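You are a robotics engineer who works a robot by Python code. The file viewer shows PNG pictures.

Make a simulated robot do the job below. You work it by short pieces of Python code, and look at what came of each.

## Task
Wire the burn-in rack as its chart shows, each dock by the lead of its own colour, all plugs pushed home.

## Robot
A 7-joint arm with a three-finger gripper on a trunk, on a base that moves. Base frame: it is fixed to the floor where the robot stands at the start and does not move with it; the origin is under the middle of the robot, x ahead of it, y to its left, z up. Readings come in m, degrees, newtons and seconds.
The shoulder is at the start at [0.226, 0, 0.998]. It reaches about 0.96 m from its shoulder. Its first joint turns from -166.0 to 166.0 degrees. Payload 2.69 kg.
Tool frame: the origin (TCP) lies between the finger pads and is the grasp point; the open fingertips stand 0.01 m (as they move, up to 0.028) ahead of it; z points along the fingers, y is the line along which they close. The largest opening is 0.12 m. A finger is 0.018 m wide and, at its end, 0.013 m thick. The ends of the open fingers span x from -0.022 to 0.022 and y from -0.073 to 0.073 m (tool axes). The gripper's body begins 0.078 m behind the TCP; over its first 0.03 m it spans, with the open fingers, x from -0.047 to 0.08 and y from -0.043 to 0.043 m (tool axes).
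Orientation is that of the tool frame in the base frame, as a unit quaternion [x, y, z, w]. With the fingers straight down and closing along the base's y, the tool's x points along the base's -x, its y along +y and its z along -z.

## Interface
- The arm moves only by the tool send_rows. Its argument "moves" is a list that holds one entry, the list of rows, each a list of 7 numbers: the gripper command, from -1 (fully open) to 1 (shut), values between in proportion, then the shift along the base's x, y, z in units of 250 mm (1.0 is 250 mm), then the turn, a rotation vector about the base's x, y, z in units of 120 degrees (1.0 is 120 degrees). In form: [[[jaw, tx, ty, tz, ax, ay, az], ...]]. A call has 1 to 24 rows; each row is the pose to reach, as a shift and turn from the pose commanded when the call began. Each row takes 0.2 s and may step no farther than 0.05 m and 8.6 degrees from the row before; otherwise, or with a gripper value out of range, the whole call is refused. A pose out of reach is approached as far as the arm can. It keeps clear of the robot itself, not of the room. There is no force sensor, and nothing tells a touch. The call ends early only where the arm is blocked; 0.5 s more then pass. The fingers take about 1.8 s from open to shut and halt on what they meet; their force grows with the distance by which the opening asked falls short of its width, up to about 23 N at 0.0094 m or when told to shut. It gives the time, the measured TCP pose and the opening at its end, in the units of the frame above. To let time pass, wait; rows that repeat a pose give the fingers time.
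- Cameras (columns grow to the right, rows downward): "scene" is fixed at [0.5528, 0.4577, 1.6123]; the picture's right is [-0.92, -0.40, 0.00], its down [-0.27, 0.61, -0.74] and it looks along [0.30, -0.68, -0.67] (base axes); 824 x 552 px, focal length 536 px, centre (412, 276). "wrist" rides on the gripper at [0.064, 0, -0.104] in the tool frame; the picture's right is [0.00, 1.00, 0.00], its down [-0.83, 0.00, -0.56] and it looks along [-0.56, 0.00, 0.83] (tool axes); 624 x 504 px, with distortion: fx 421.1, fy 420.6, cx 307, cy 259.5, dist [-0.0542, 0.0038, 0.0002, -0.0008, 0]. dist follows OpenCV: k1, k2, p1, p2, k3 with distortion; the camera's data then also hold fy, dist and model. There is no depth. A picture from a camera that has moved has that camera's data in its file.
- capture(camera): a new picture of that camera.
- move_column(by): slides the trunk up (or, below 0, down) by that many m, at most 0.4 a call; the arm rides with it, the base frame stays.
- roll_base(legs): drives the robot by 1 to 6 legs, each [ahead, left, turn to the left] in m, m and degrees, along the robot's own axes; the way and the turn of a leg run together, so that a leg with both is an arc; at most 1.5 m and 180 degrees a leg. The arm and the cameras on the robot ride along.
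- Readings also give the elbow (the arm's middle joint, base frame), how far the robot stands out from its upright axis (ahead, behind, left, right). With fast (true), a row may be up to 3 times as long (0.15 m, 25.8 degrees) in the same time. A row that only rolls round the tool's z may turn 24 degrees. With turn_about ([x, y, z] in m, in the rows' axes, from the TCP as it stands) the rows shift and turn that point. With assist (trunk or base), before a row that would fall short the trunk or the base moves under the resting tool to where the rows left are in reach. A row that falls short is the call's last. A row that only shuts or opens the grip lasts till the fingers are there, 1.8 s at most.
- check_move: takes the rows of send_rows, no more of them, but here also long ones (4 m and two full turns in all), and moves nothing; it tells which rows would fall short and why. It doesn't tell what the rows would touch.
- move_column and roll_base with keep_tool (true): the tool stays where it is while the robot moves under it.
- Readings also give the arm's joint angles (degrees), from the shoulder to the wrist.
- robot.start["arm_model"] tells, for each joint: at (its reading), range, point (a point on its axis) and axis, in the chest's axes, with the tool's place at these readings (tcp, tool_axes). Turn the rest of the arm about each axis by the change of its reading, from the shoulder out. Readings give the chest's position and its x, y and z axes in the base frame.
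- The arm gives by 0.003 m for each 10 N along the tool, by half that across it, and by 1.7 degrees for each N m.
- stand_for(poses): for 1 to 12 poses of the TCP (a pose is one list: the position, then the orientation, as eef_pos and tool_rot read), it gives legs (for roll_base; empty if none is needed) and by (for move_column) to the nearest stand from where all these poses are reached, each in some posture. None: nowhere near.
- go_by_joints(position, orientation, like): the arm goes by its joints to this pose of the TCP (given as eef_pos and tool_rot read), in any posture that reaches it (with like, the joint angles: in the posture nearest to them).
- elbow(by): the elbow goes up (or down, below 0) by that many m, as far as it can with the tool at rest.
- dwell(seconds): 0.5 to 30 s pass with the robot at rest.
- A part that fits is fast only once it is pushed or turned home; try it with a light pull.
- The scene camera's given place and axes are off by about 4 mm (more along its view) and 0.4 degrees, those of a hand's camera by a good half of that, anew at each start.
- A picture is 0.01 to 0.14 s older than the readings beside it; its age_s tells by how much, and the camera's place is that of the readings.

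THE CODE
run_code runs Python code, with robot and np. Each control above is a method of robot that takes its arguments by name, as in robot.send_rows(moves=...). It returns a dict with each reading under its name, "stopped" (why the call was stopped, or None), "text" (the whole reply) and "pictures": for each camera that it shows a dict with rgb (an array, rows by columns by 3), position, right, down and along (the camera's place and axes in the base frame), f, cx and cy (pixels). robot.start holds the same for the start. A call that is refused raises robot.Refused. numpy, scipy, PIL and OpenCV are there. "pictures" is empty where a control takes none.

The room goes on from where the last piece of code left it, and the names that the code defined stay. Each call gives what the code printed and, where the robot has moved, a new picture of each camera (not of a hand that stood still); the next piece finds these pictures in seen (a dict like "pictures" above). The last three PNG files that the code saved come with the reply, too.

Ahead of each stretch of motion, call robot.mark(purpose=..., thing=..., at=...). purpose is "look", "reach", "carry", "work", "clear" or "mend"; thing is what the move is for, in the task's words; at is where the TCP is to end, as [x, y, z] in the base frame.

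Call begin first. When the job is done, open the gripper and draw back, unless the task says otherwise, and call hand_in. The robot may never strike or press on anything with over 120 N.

Request:
begin()

```text
The code runs in /workdir/runs/start0.
time: 0.0
eef_pos: [0.4842, -0.1155, 1.0919]
tool_rot: [0.0, 1.0, 0.0, 0.0]
gripper_width: 0.1199
joint angles: [-43.2, 112.1, 44.6, 117.5, 45.5, 114.3, 86.4]
elbow: [0.4785, 0.2051, 1.1551]
trunk travel left (down, up): [-0.575, 0.038]
robot x, y, heading: [0.0031, 0.0023, -0.0]
stands out: [0.559, 0.306, 0.306, 0.306]
chest position: [0.1258, 0.0001, 0.9988]
chest axes: [[1.0, 0.0, 0.0], [0.0, 1.0, 0.0], [0.0, 0.0, 1.0]]
at 0 s; pictures: scene, wrist
```

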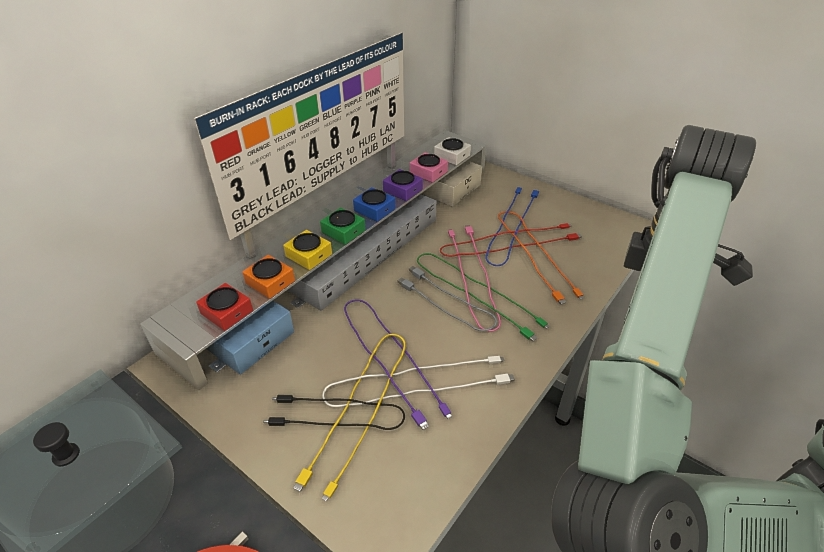

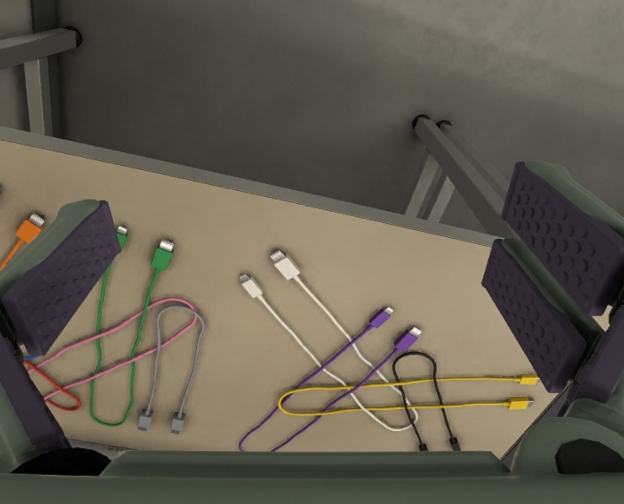

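```python
import cv2, json
from PIL import Image
st=robot.start
print(st.keys())
print(st['text'])
for k,v in st['pictures'].items():
    print(k,{a:(b if a!='rgb' else b.shape) for a,b in v.items()})
print(st['arm_model'])
def crop(img,box,s,name):
    x0,y0,x1,y1=box
    im=Image.fromarray(img[y0:y1,x0:x1]).resize((int((x1-x0)*s),int((y1-y0)*s)),Image.LANCZOS)
    im.save(name)
sc=st['pictures']['scene']['rgb']
crop(sc,(130,20,510,400),3,'a.png')
crop(sc,(380,160,620,360),5,'b.png')
crop(sc,(240,280,540,520),4,'c.png')
```

```text
dict_keys(['stopped', 'text', 'time', 'eef_pos', 'tool_rot', 'gripper_width', 'joint angles', 'elbow', 'trunk travel left (down, up)', 'robot x, y, heading', 'stands out', 'chest position', 'chest axes', 'pictures', 'arm_model'])
time: 0.0
eef_pos: [0.4842, -0.1155, 1.0919]
tool_rot: [0.0, 1.0, 0.0, 0.0]
gripper_width: 0.1199
joint angles: [-43.2, 112.1, 44.6, 117.5, 45.5, 114.3, 86.4]
elbow: [0.4785, 0.2051, 1.1551]
trunk travel left (down, up): [-0.575, 0.038]
robot x, y, heading: [0.0031, 0.0023, -0.0]
stands out: [0.559, 0.306, 0.306, 0.306]
chest position: [0.1258, 0.0001, 0.9988]
chest axes: [[1.0, 0.0, 0.0], [0.0, 1.0, 0.0], [0.0, 0.0, 1.0]]
scene {'position': array([0.5528, 0.4577, 1.6123]), 'right': array([-0.9152, -0.4029,  0.    ]), 'down': array([-0.2704,  0.6141, -0.7414]), 'along': array([ 0.2987, -0.6786, -0.671 ]), 'f': 536.0, 'cx': 412.0, 'cy': 276.0, 'age_s': 0.101, 'rgb': (552, 824, 3)}
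wrist {'position': array([ 0.4206, -0.115 ,  1.195 ]), 'right': array([-0.0032,  1.    ,  0.    ]), 'down': array([0.8311, 0.0027, 0.5561]), 'along': array([ 0.5561,  0.0018, -0.8311]), 'f': 421.1, 'cx': 307.0, 'cy': 259.5, 'fy': 420.6, 'dist': array([-0.0542,  0.0038,  0.0002, -0.0008,  0.    ]), 'model': 'radial', 'age_s': 0.104, 'rgb': (504, 624, 3)}
{'at': [-43.24, 112.13, 44.6, 117.5, 45.53, 114.26, 86.38], 'range': [[-164.0, 164.0], [-66.0, 124.0], [-147.0, 147.0], [2.0, 147.0], [-164.0, 164.0], [-115.0, 115.0], [-172.0, 172.0]], 'point': [[0.1, 0.0, 0.1], [0.1, 0.0, 0.0], [0.1729, 0.0685, 0.0407], [0.353, 0.2039, 0.1589], [0.3721, 0.1076, 0.2288], [0.3578, -0.1151, 0.3294], [0.3578, -0.1151, 0.2594]], 'axis': [[0.0, 0.0, -1.0], [0.685, -0.7285, 0.0], [0.6748, 0.6346, 0.3767], [0.6805, -0.3375, -0.6504], [-0.0583, -0.9097, 0.4111], [0.998, -0.0639, 0.0002], [0.0002, -0.0003, -1.0]], 'slides': [False, False, False, False, False, False, False], 'tcp': [0.3578, -0.1151, 0.094], 'tool_axes': [[-1.0, 0.0007, -0.0002], [0.0007, 1.0, -0.0003], [0.0002, -0.0003, -1.0]]}
at 0 s; pictures: a.png, b.png, c.png
```

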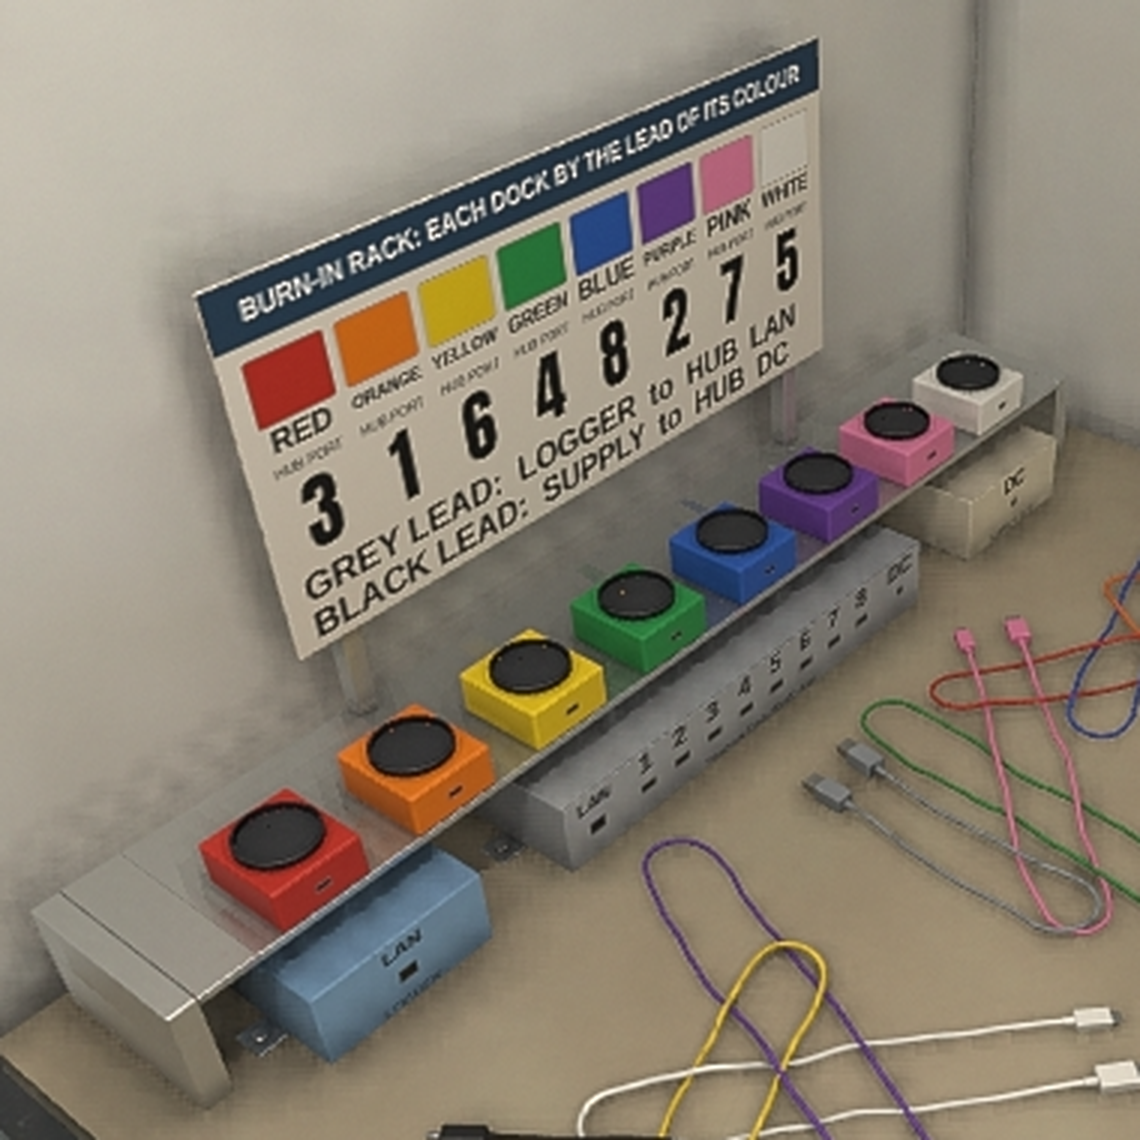

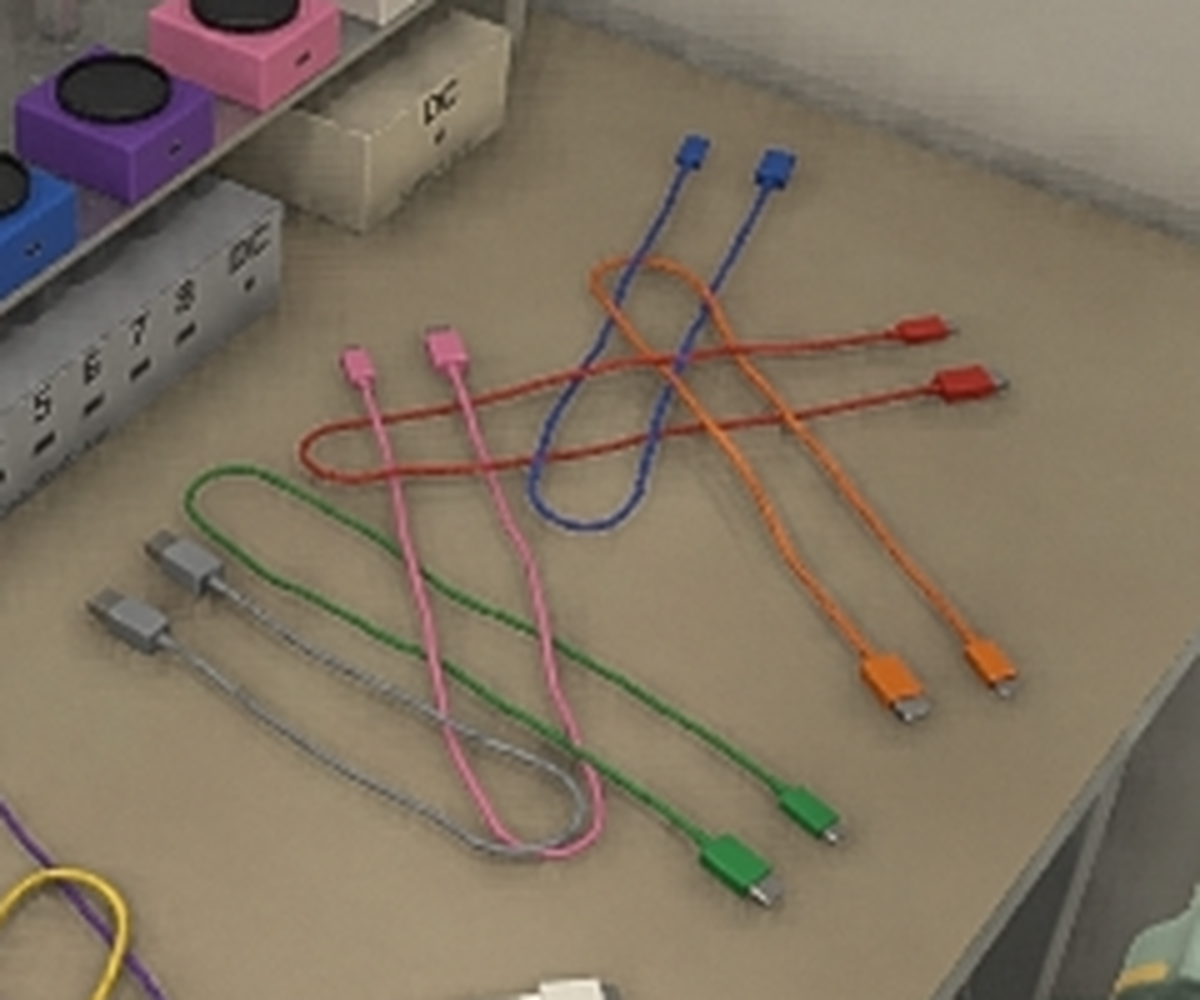

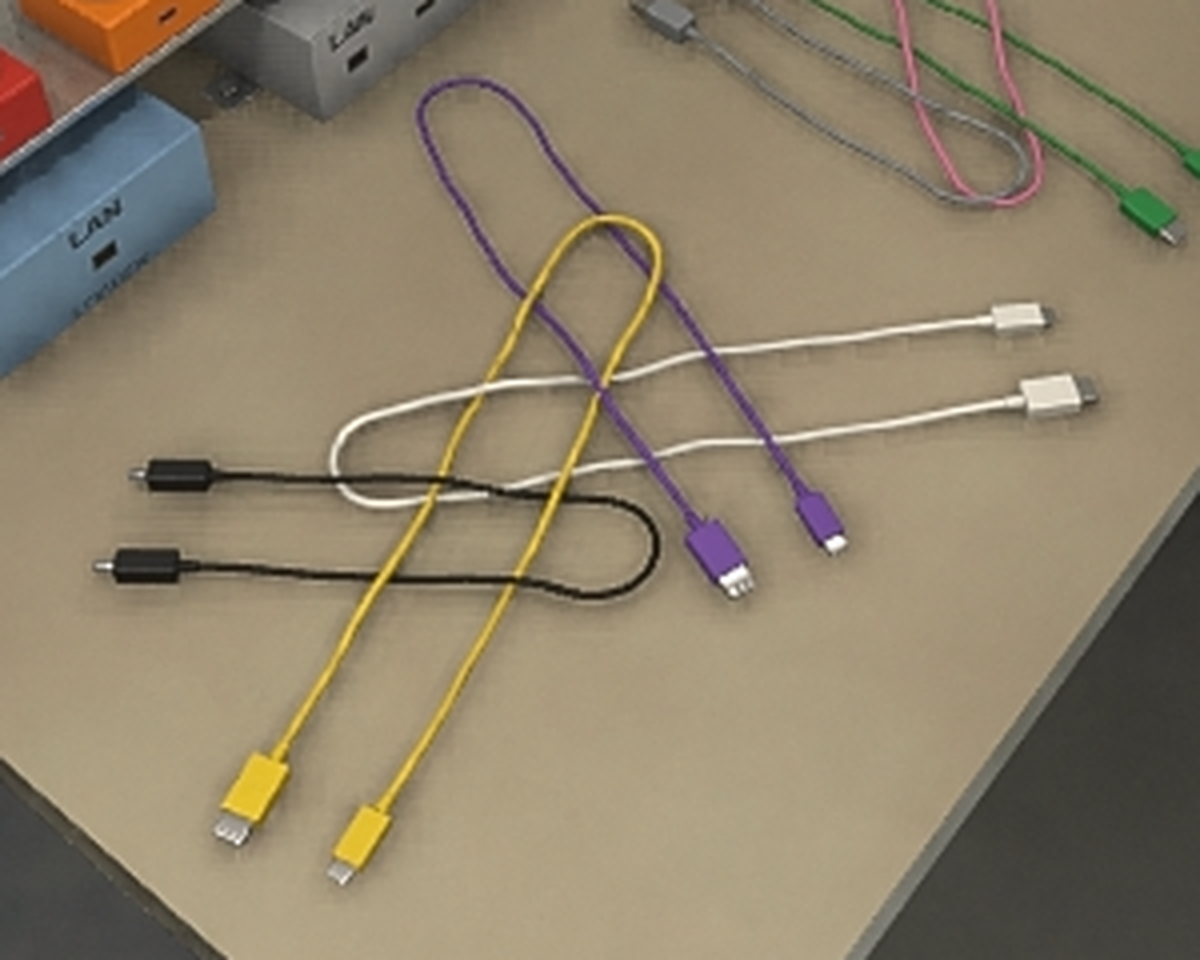

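```python
import time
from scipy.spatial.transform import Rotation as Rot
np.set_printoptions(precision=4,suppress=True,linewidth=160)
def camK(c):
    return np.array([[c['f'],0,c['cx']],[0,c.get('fy',c['f']),c['cy']],[0,0,1.]]), np.array(c.get('dist',np.zeros(5)),float)
def camR(c):
    M=np.array([c['right'],c['down'],c['along']],float).T
    u,s,vt=np.linalg.svd(M); return u@vt
def ray(c,uv):
    K,d=camK(c)
    p=cv2.undistortPoints(np.array(uv,float).reshape(-1,1,2),K,d).reshape(-1,2)
    v=np.c_[p,np.ones(len(p))]@camR(c).T
    v/=np.linalg.norm(v,axis=1)[:,None]
    return v if np.ndim(uv)>1 else v[0]
def proj(c,P):
    K,d=camK(c); R=camR(c)
    Q=(np.array(P,float).reshape(-1,3)-c['position'])@R
    uv,_=cv2.projectPoints(Q,np.zeros(3),np.zeros(3),K,d)
    uv=uv.reshape(-1,2)
    return uv if np.ndim(P)>1 else uv[0]
def onz(c,uv,z):
    v=ray(c,uv); t=(z-c['position'][2])/v[...,2]
    return c['position']+v*np.expand_dims(t,-1)
def tri(obs):
    A=np.zeros((3,3));b=np.zeros(3)
    for c,uv in obs:
        v=ray(c,uv);M=np.eye(3)-np.outer(v,v);A+=M;b+=M@c['position']
    p=np.linalg.solve(A,b)
    return p,[np.round(proj(c,p)-np.array(uv),1) for c,uv in obs]
S0=st['pictures']['scene'];W0=st['pictures']['wrist']
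pairs={'whA':((503,378.7),(285,266)),'whC':((494.3,359),(250,286)),'puA':((419.3,417.7),(407,340)),'puC':((445.2,409.7),(381,319)),'yeA':((303.7,477.5),(518,403)),'yeC':((330.5,489.7),(527,380)),'grA':((527.2,333.5),(162,258)),'gy1':((406.3,284),(177.5,422)),'gy2':((416.7,273),(145.5,420))}
for k,(a,b) in pairs.items(): print(k,tri([(S0,a),(W0,b)]))
crop(W0['rgb'],(0,180,312,470),4,'a.png')
crop(W0['rgb'],(230,220,560,470),4,'b.png')
```

```text
whA (array([ 0.6431, -0.1308,  0.8616]), [array([-2. , -4.3]), array([ 4.6, -7. ])])
whC (array([ 0.6688, -0.1664,  0.8612]), [array([-1.4, -3.7]), array([ 4.2, -5.8])])
puA (array([ 0.7445, -0.0008,  0.8594]), [array([-1.6, -3.8]), array([ 3.2, -5. ])])
puC (array([ 0.7121, -0.0324,  0.86  ]), [array([-1.9, -4.2]), array([ 3.8, -6. ])])
yeA (array([0.8631, 0.1609, 0.8545]), [array([-1.5, -4. ]), array([ 2.6, -4.1])])
yeC (array([0.8185, 0.1601, 0.8535]), [array([-2.1, -4.9]), array([ 3.3, -5.2])])
grA (array([ 0.6296, -0.243 ,  0.8699]), [array([-1.2, -4. ]), array([ 5.5, -6.5])])
gy1 (array([ 0.8889, -0.2765,  0.8653]), [array([-0. , -2.1]), array([ 2.5, -2.7])])
gy2 (array([ 0.8822, -0.3153,  0.8672]), [array([ 0. , -2.4]), array([ 3.1, -3.1])])
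at 0 s; pictures: a.png, b.png
```

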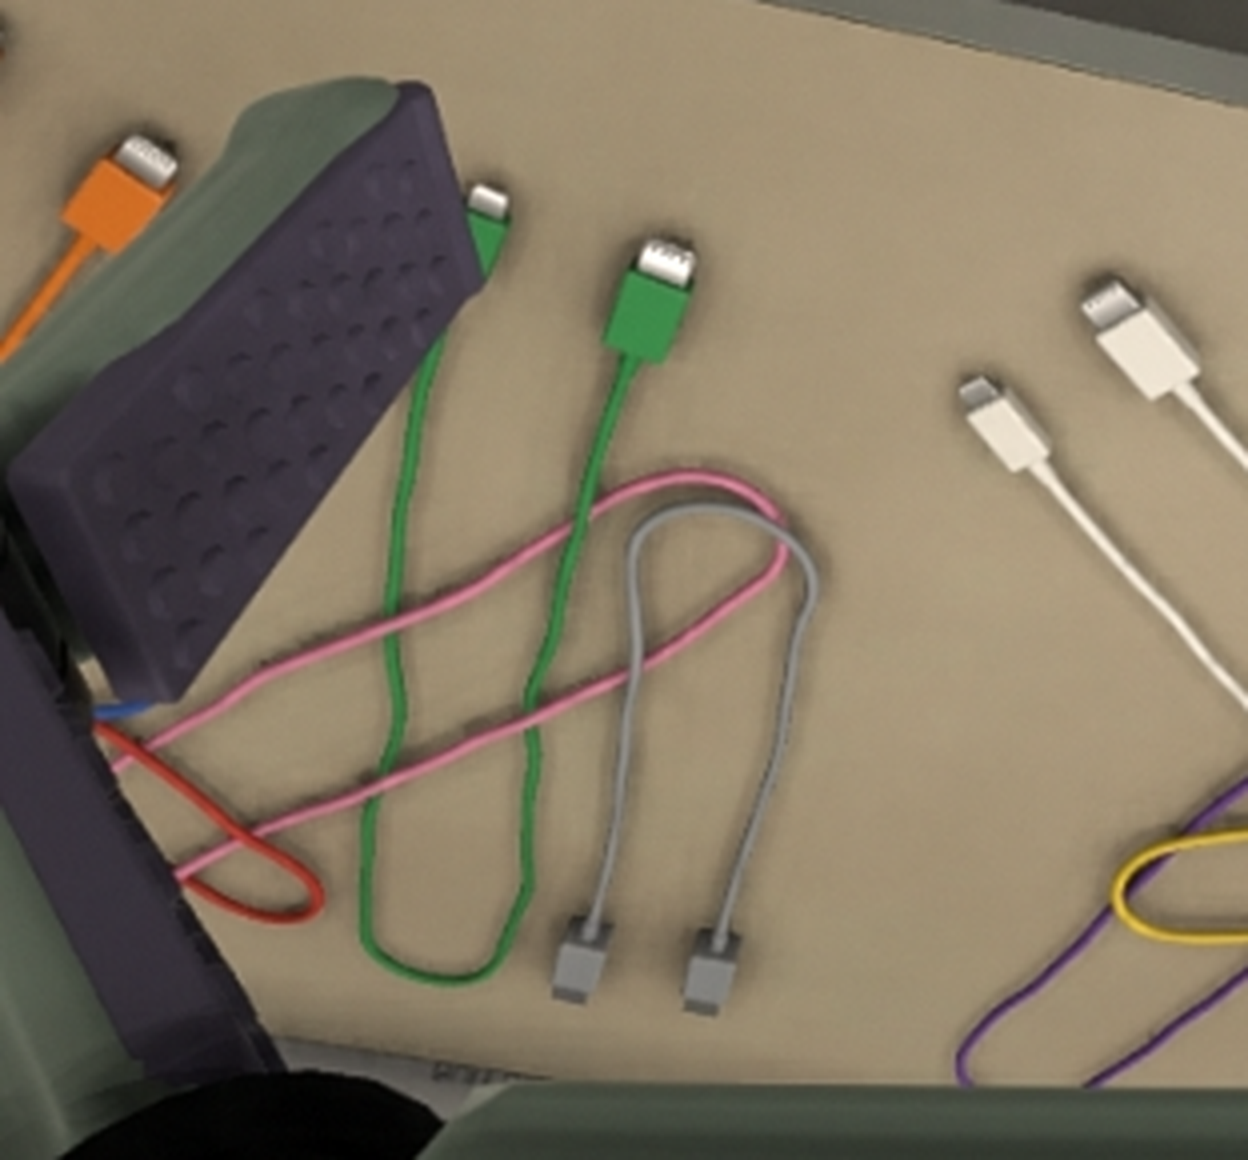

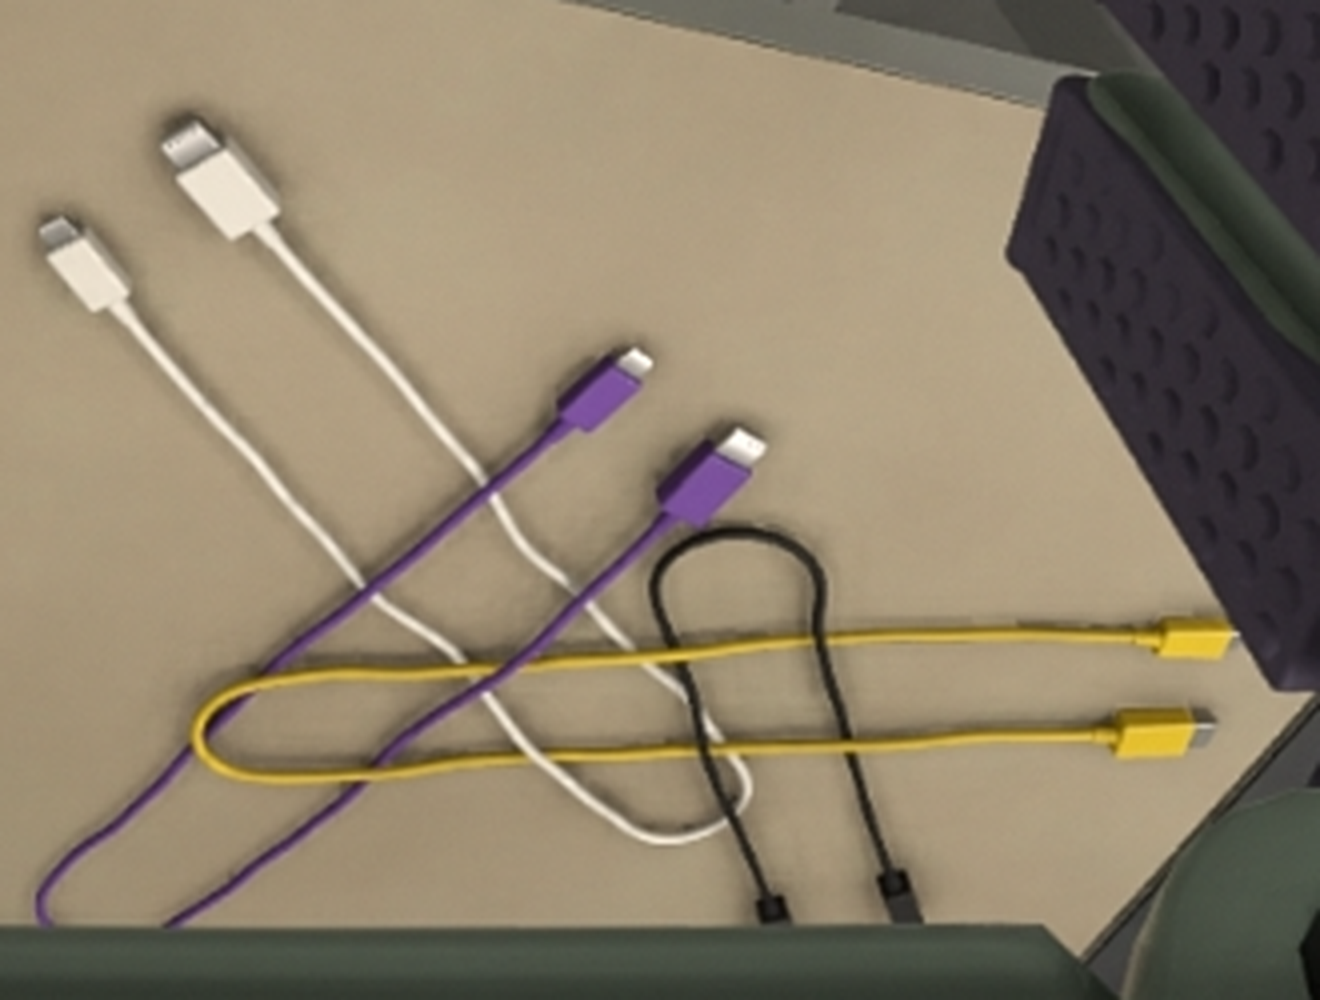

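```python
zt=0.85
for k,uv in {'edge1':(432,550),'edge2':(640,272),'left1':(128,370),'left2':(335,551),'far1':(488,166),'far2':(650,218),'hubL':(320.7,309),'hubR':(436,221),'logL':(241,374),'logR':(293.5,331),'supL':(452,206),'supR':(481,186),'legL':(200,389),'legL2':(207,383)}.items():
    print(k,onz(S0,uv,zt))
for k,uv in {'e1':(0,141),'e2':(250,194),'e3':(490,246)}.items(): print(k,onz(W0,uv,zt))
crop(sc,(290,180,450,320),8,'a.png')
crop(sc,(130,240,310,400),7,'b.png')
crop(sc,(370,120,500,230),9,'c.png')
```

```text
edge1 [0.6445 0.1821 0.85  ]
edge2 [ 0.4513 -0.5212  0.85  ]
left1 [1.2534 0.1176 0.85  ]
left2 [0.7641 0.2361 0.85  ]
far1 [ 0.8825 -0.8084  0.85  ]
far2 [ 0.4516 -0.7345  0.85  ]
hubL [ 1.0187 -0.1509  0.85  ]
hubR [ 0.9186 -0.5157  0.85  ]
logL [1.0643 0.044  0.85  ]
logR [ 1.0357 -0.0795  0.85  ]
supL [ 0.9056 -0.5896  0.85  ]
supR [ 0.8685 -0.705   0.85  ]
legL [1.1091 0.0986 0.85  ]
legL2 [1.1064 0.0836 0.85  ]
e1 [ 0.5305 -0.3763  0.85  ]
e2 [ 0.581  -0.1655  0.85  ]
e3 [0.635  0.0643 0.85  ]
at 0 s; pictures: a.png, b.png, c.png
```

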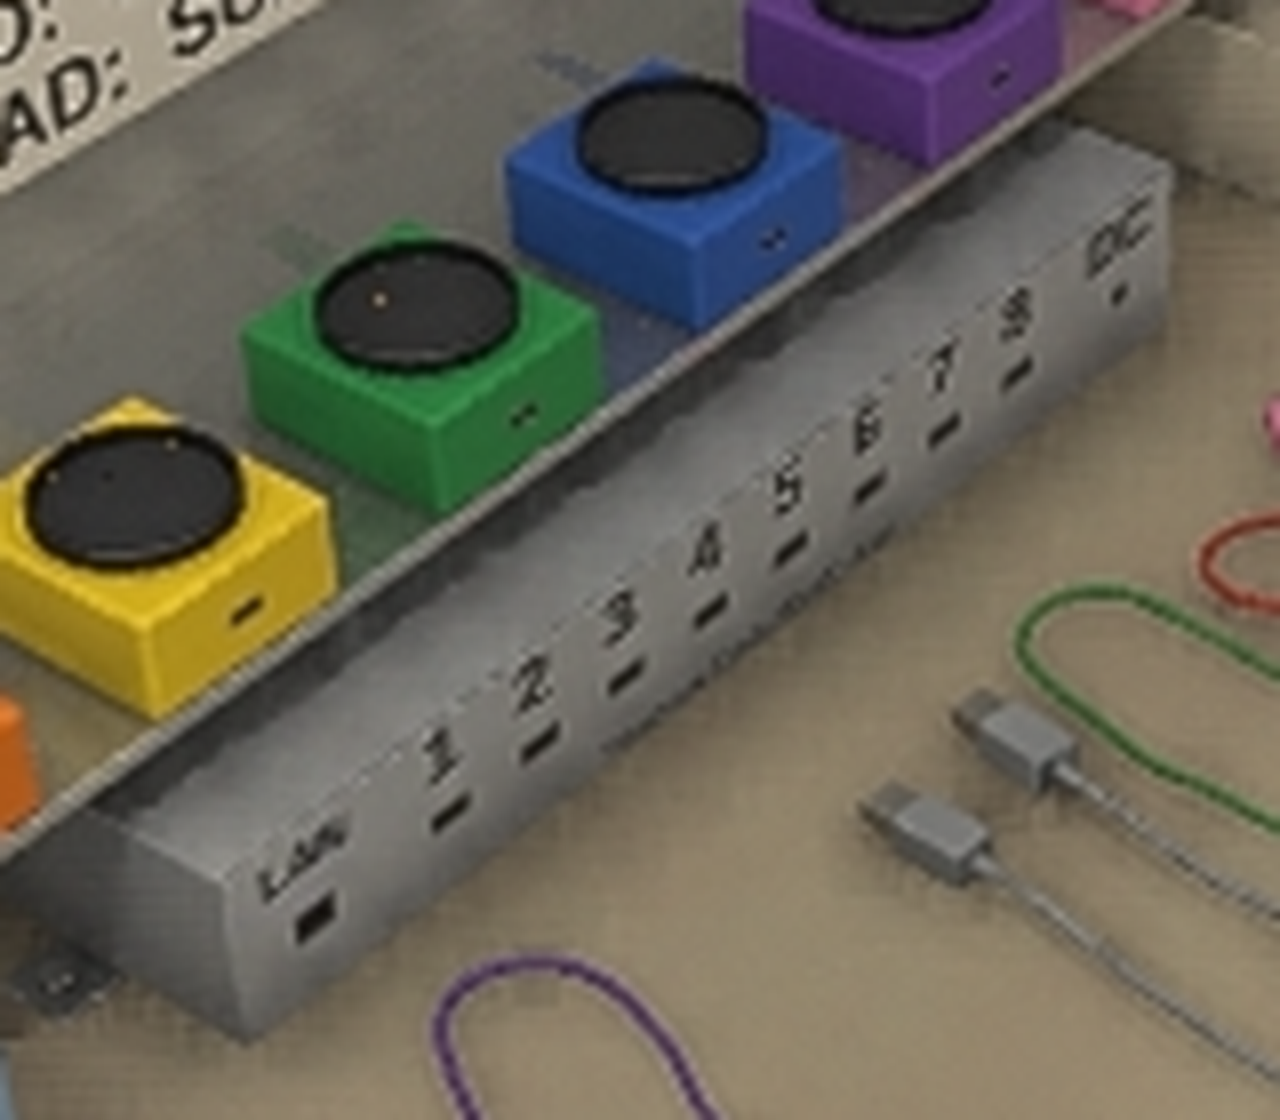

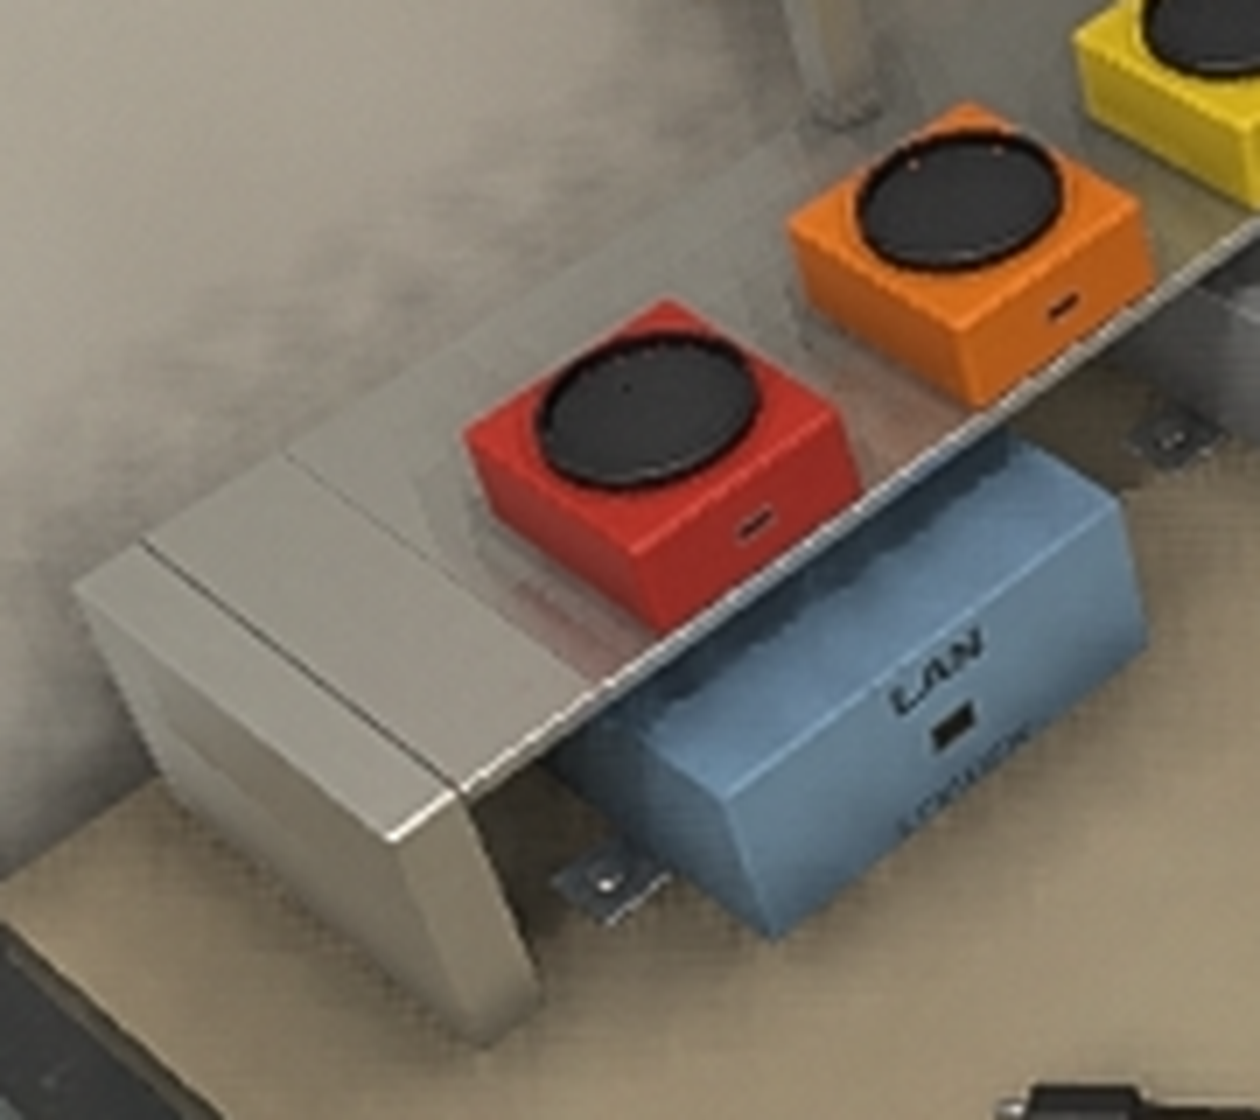

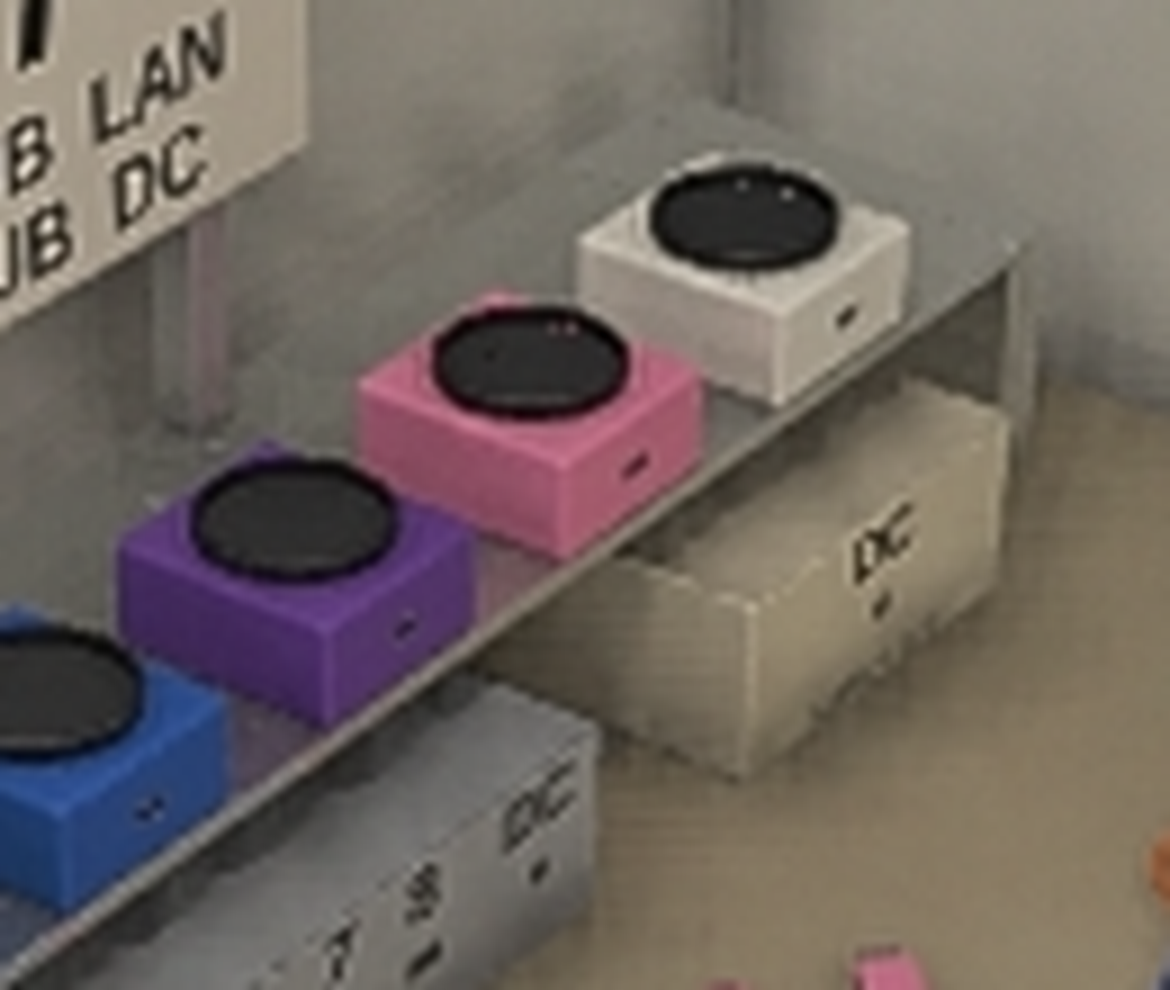

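```python
AM=st['arm_model']
q0=np.array(AM['at']);JP=np.array(AM['point']);JA=np.array(AM['axis']);JA/=np.linalg.norm(JA,axis=1)[:,None];JR=np.array(AM['range'])
T0=np.eye(4);T0[:3,:3]=np.array(AM['tool_axes']).T;T0[:3,3]=AM['tcp']
def fk(q,full=False):
    T=np.eye(4);pts=[];axs=[]
    for i in range(7):
        pts.append(T[:3,:3]@JP[i]+T[:3,3]);axs.append(T[:3,:3]@JA[i])
        R=Rot.from_rotvec(JA[i]*np.radians(q[i]-q0[i])).as_matrix()
        M=np.eye(4);M[:3,:3]=R;M[:3,3]=JP[i]-R@JP[i];T=T@M
    T=T@T0
    return (T,np.array(pts),np.array(axs)) if full else T
T,p,a=fk(np.zeros(7),True);print(T);print(p);print(a)
yaw=np.radians(-15.2);N=np.array([np.cos(yaw),np.sin(yaw),0]);L=np.array([-np.sin(yaw),np.cos(yaw),0]);Z=np.array([0,0,1.])
def nl(p): p=np.array(p);return np.array([p@N,p@L,p[...,2]]).T
def onn(c,uv,n):
    v=ray(c,uv);t=(n-c['position']@N)/(v@N);return c['position']+v*np.expand_dims(t,-1)
h=lambda x,y:(290+x/8-.5,180+y/8-.5)
nh=nl(onz(S0,h(250,1040),zt))[0];print('hub n',nh)
for k,uv in {'top':h(222,878),'LAN':h(315,918),'1':h(450,812),'2':h(540,743),'3':h(627,677),'4':h(711,611),'5':h(791,550),'6':h(869,488),'7':h(943,430),'8':h(1016,373),'DC':h(1119,294),'topR':h(1170,170)}.items(): print(k,nl(onn(S0,uv,nh)))
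b=lambda x,y:(130+x/7-.5,240+y/7-.5)
ns=nl(onz(S0,b(488,1048),zt));print('leg',ns);print('shelf top',nl(onn(S0,b(390,840),ns[0])))
zs=nl(onn(S0,b(390,840),ns[0]))[2]
d=nl(onz(S0,b(662,632),zs));print('dock',d,nl(onn(S0,b(633,555),d[0])),nl(onn(S0,b(755,525),d[0])),nl(onn(S0,b(1064,305),d[0])),nl(onn(S0,(464.2,154.8),d[0])))
print('back',nl(onz(S0,b(72,588),zs)),'chart foot',nl(onz(S0,b(845,125),zs)))
plugs={'whA':((503,378.7),(495,380.5)),'whC':((494.3,359),(487,360.5)),'puA':((419.3,417.7),(413.5,409.5)),'puC':((445.2,409.7),(440,402)),'yeA':((303.7,477.5),(310.5,467.5)),'yeC':((330.5,489.7),(337,480)),'grA':((527.2,333.5),(520,327.5)),'grC':((541.7,322.3),(535,317)),'gy1':((406.3,284),(414,288)),'gy2':((416.7,273),(424,277)),'bk1':((285,398.7),(295,398.7)),'bk2':((276.7,421.5),(287,421.7)),'orA':((558.5,295.7),(552.5,289)),'orC':((578,292),(573,286.5)),'reA':((573,236.7),(565,238)),'reC':((564.5,226),(558,227)),'blA':((535,193.7),(532,200)),'blC':((518.5,190.5),(516,196)),'piA':((469.5,229.7),(472,236)),'piC':((451.5,233.2),(454,239))}
PL={}
for k,(a_,b_) in plugs.items():
    p=nl(onz(S0,a_,zt+.008));q=nl(onz(S0,b_,zt+.008));PL[k]=(p,np.degrees(np.arctan2(*(p-q)[1::-1])));print(k,p,round(PL[k][1]))
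im=W0['rgb'].copy()
def tool2w(P,r): return np.array(r['eef_pos'])+Rot.from_quat(r['tool_rot']).apply(P)
for xs,y in (((-.009,.009),-.06),((.004,.022),.06),((-.022,-.004),.06)):
    P=np.array([[xs[0],y,.01],[xs[1],y,.01],[xs[1],y,-.025],[xs[0],y,-.025]])
    cv2.polylines(im,[np.int32(proj(W0,tool2w(P,st)))],True,(255,255,0),1)
crop(im,(0,0,624,504),2,'a.png')
```

```text
[[-1.     -0.      0.      0.1   ]
 [-0.      1.      0.0001  0.0001]
 [-0.      0.0001 -1.     -0.9554]
 [ 0.      0.      0.      1.    ]]
[[ 0.1     0.      0.1   ]
 [ 0.1     0.      0.    ]
 [ 0.1    -0.     -0.108 ]
 [ 0.1353  0.     -0.36  ]
 [ 0.1    -0.     -0.4752]
 [ 0.1     0.     -0.72  ]
 [ 0.1     0.0001 -0.79  ]]
[[ 0.      0.     -1.    ]
 [-0.     -1.      0.    ]
 [-0.      0.0001 -1.    ]
 [-0.     -1.     -0.0001]
 [ 0.      0.0001 -1.    ]
 [-0.     -1.     -0.0001]
 [ 0.      0.0001 -1.    ]]
hub n 1.0214962256209268
top [1.0215 0.1228 0.9057]
LAN [1.0215 0.0967 0.8727]
1 [1.0215 0.0487 0.874 ]
2 [1.0215 0.0155 0.8744]
3 [ 1.0215 -0.0178  0.8746]
4 [ 1.0215 -0.051   0.8755]
5 [ 1.0215 -0.0837  0.8758]
6 [ 1.0215 -0.1167  0.877 ]
7 [ 1.0215 -0.1489  0.8778]
8 [ 1.0215 -0.1816  0.8786]
DC [ 1.0215 -0.2296  0.8792]
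topR [ 1.0215 -0.2526  0.9102]
leg [1.0451 0.387  0.85  ]
shelf top [1.0451 0.3882 0.9313]
dock [1.0498 0.3091 0.9313] [1.0498 0.3096 0.9589] [1.0498 0.2781 0.9436] [1.0498 0.1788 0.9458] [ 1.0498 -0.4031  0.9531]
back [1.1749 0.3916 0.9313] chart foot [1.1687 0.1593 0.9313]
whA [0.6485 0.0455 0.858 ] -126
whC [0.6836 0.0181 0.858 ] -127
puA [0.7128 0.1976 0.858 ] 160
puC [0.6891 0.1589 0.858 ] 157
yeA [0.7825 0.3854 0.858 ] 103
yeC [0.7382 0.3737 0.858 ] 101
grA [ 0.6685 -0.0724  0.858 ] 166
grC [ 0.6614 -0.1149  0.858 ] 166
gy1 [ 0.9312 -0.0349  0.858 ] 2
gy2 [ 0.9357 -0.075   0.858 ] -1
bk1 [0.9103 0.3102 0.858 ] 39
bk2 [0.8873 0.3478 0.858 ] 38
orA [ 0.6707 -0.2011  0.858 ] 152
orC [ 0.645  -0.2358  0.858 ] 151
reA [ 0.7359 -0.3964  0.858 ] -127
reC [ 0.7698 -0.4212  0.858 ] -127
blA [ 0.8907 -0.4977  0.858 ] -75
blC [ 0.9307 -0.4842  0.858 ] -73
piA [ 0.9344 -0.2697  0.858 ] -42
piC [ 0.9591 -0.2327  0.858 ] -39
at 0 s; pictures: a.png
```

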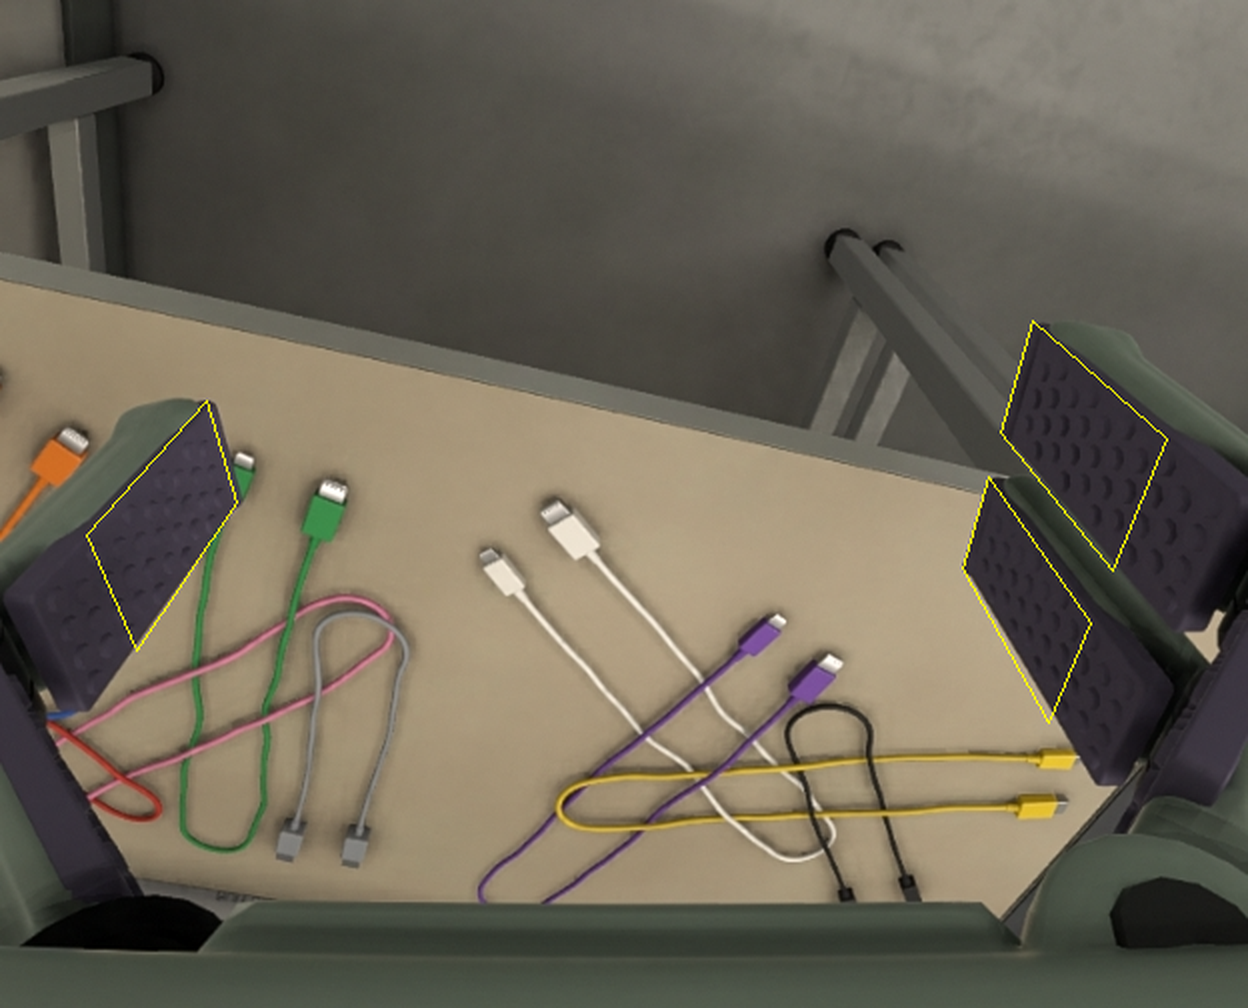

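```python
import pickle,os
LOG=[]   # every picture with the readings beside it
def keep(r,tag):
    global cur
    if 'eef_pos' in r: cur=r
    return r
def snap(tag,cams=('wrist',)):
    out={}
    for c in cams:
        r=robot.capture(camera=c);p=r['pictures'][c]
        p=dict(p);p['tag']=tag;p['cam']=c
        for k in ('eef_pos','tool_rot','gripper_width','joint angles'): p[k]=r.get(k,cur.get(k))
        LOG.append(p);out[c]=p
    return out if len(cams)>1 else out[cams[0]]
cur=st
robot.mark(purpose='reach',thing='grey lead',at=[0.88,-0.27,0.885])
r=keep(robot.roll_base(legs=[[0.176,0.088,-14.5]]),'base')
print(r['text'])
r=robot.capture(camera='wrist');print(r['text']);print({k:v for k,v in r['pictures']['wrist'].items() if k!='rgb'})
```

```text
time: 1.9
eef_pos: [0.6305, -0.166, 1.0929]
tool_rot: [0.125, 0.992, 0.0, 0.0]
gripper_width: 0.1199
joint angles: [-43.2, 112.1, 44.6, 117.5, 45.5, 114.3, 86.4]
elbow: [0.7065, 0.1446, 1.1573]
trunk travel left (down, up): [-0.575, 0.038]
robot x, y, heading: [0.1881, 0.065, -14.3]
stands out: [0.559, 0.306, 0.306, 0.306]
chest position: [0.3135, 0.0354, 0.9981]
chest axes: [[0.9688, -0.2477, -0.0002], [0.2477, 0.9688, -0.0001], [0.0002, 0.0, 1.0]]
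taken
{'position': array([ 0.5685, -0.1506,  1.1938]), 'right': array([0.2428, 0.9701, 0.0017]), 'down': array([ 0.8061, -0.2027,  0.556 ]), 'along': array([ 0.5397, -0.1337, -0.8312]), 'f': 421.1, 'cx': 307.0, 'cy': 259.5, 'fy': 420.6, 'dist': array([-0.0542,  0.0038,  0.0002, -0.0008,  0.    ]), 'model': 'radial', 'age_s': 0.078}
at 2 s; pictures: scene, wrist
```

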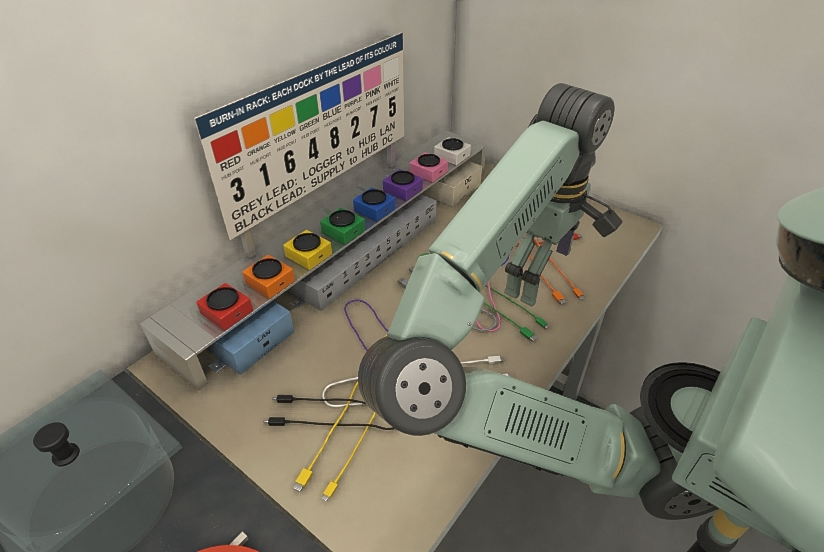

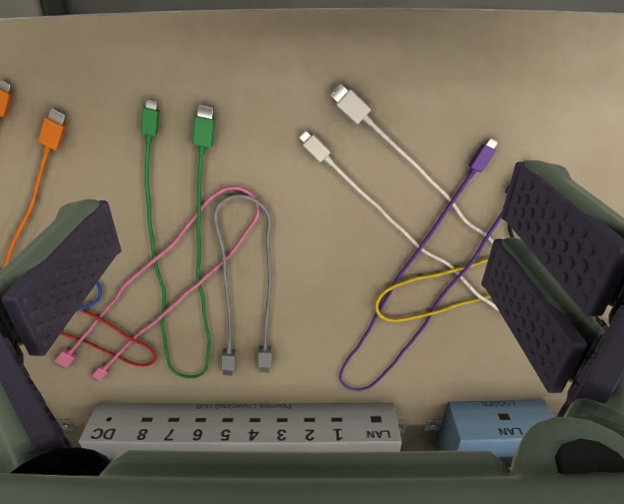

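```python
W1=snap('w1');S1=snap('s1',('scene',))
print(cur['eef_pos'],cur['tool_rot'],cur['joint angles'])
crop(W1['rgb'],(40,330,340,460),4,'a.png')
crop(W1['rgb'],(130,80,380,180),5,'b.png')
crop(W1['rgb'],(320,220,570,460),5,'c.png')
pairs={'whA':((285,266),(353,107)),'whC':((250,286),(316,149)),'puC':((381,319),(483,158)),'grA':((162,258),(203,133)),'gy1':((177.5,422),(264.5,360)),'gy2':((145.5,420),(228.5,362.5)),'orA':((28,230),(52,135))}
for k,(a_,b_) in pairs.items():
    p,e=tri([(W0,a_),(W1,b_)]);print(k,p,e)
```

```text
[0.6305, -0.166, 1.0929] [0.125, 0.992, 0.0, 0.0] [-43.2, 112.1, 44.6, 117.5, 45.5, 114.3, 86.4]
whA [ 0.6582 -0.1355  0.8519] [array([0.6, 0.2]), array([-0.7, -0. ])]
whC [ 0.6855 -0.1723  0.849 ] [array([0.7, 0.2]), array([-0.9, -0. ])]
puC [ 0.7253 -0.0349  0.8542] [array([-0.6, -0.3]), array([0.9, 0.1])]
grA [ 0.6489 -0.2574  0.8518] [array([-0.5, -0. ]), array([ 0.5, -0.1])]
gy1 [ 0.919  -0.2893  0.8484] [array([-0., -0.]), array([ 0.1, -0. ])]
gy2 [ 0.9062 -0.3285  0.855 ] [array([-0.1,  0. ]), array([ 0.1, -0. ])]
orA [ 0.6181 -0.3826  0.8498] [array([ 0.4, -0. ]), array([-0.5,  0.1])]
at 2 s; pictures: a.png, b.png, c.png
```

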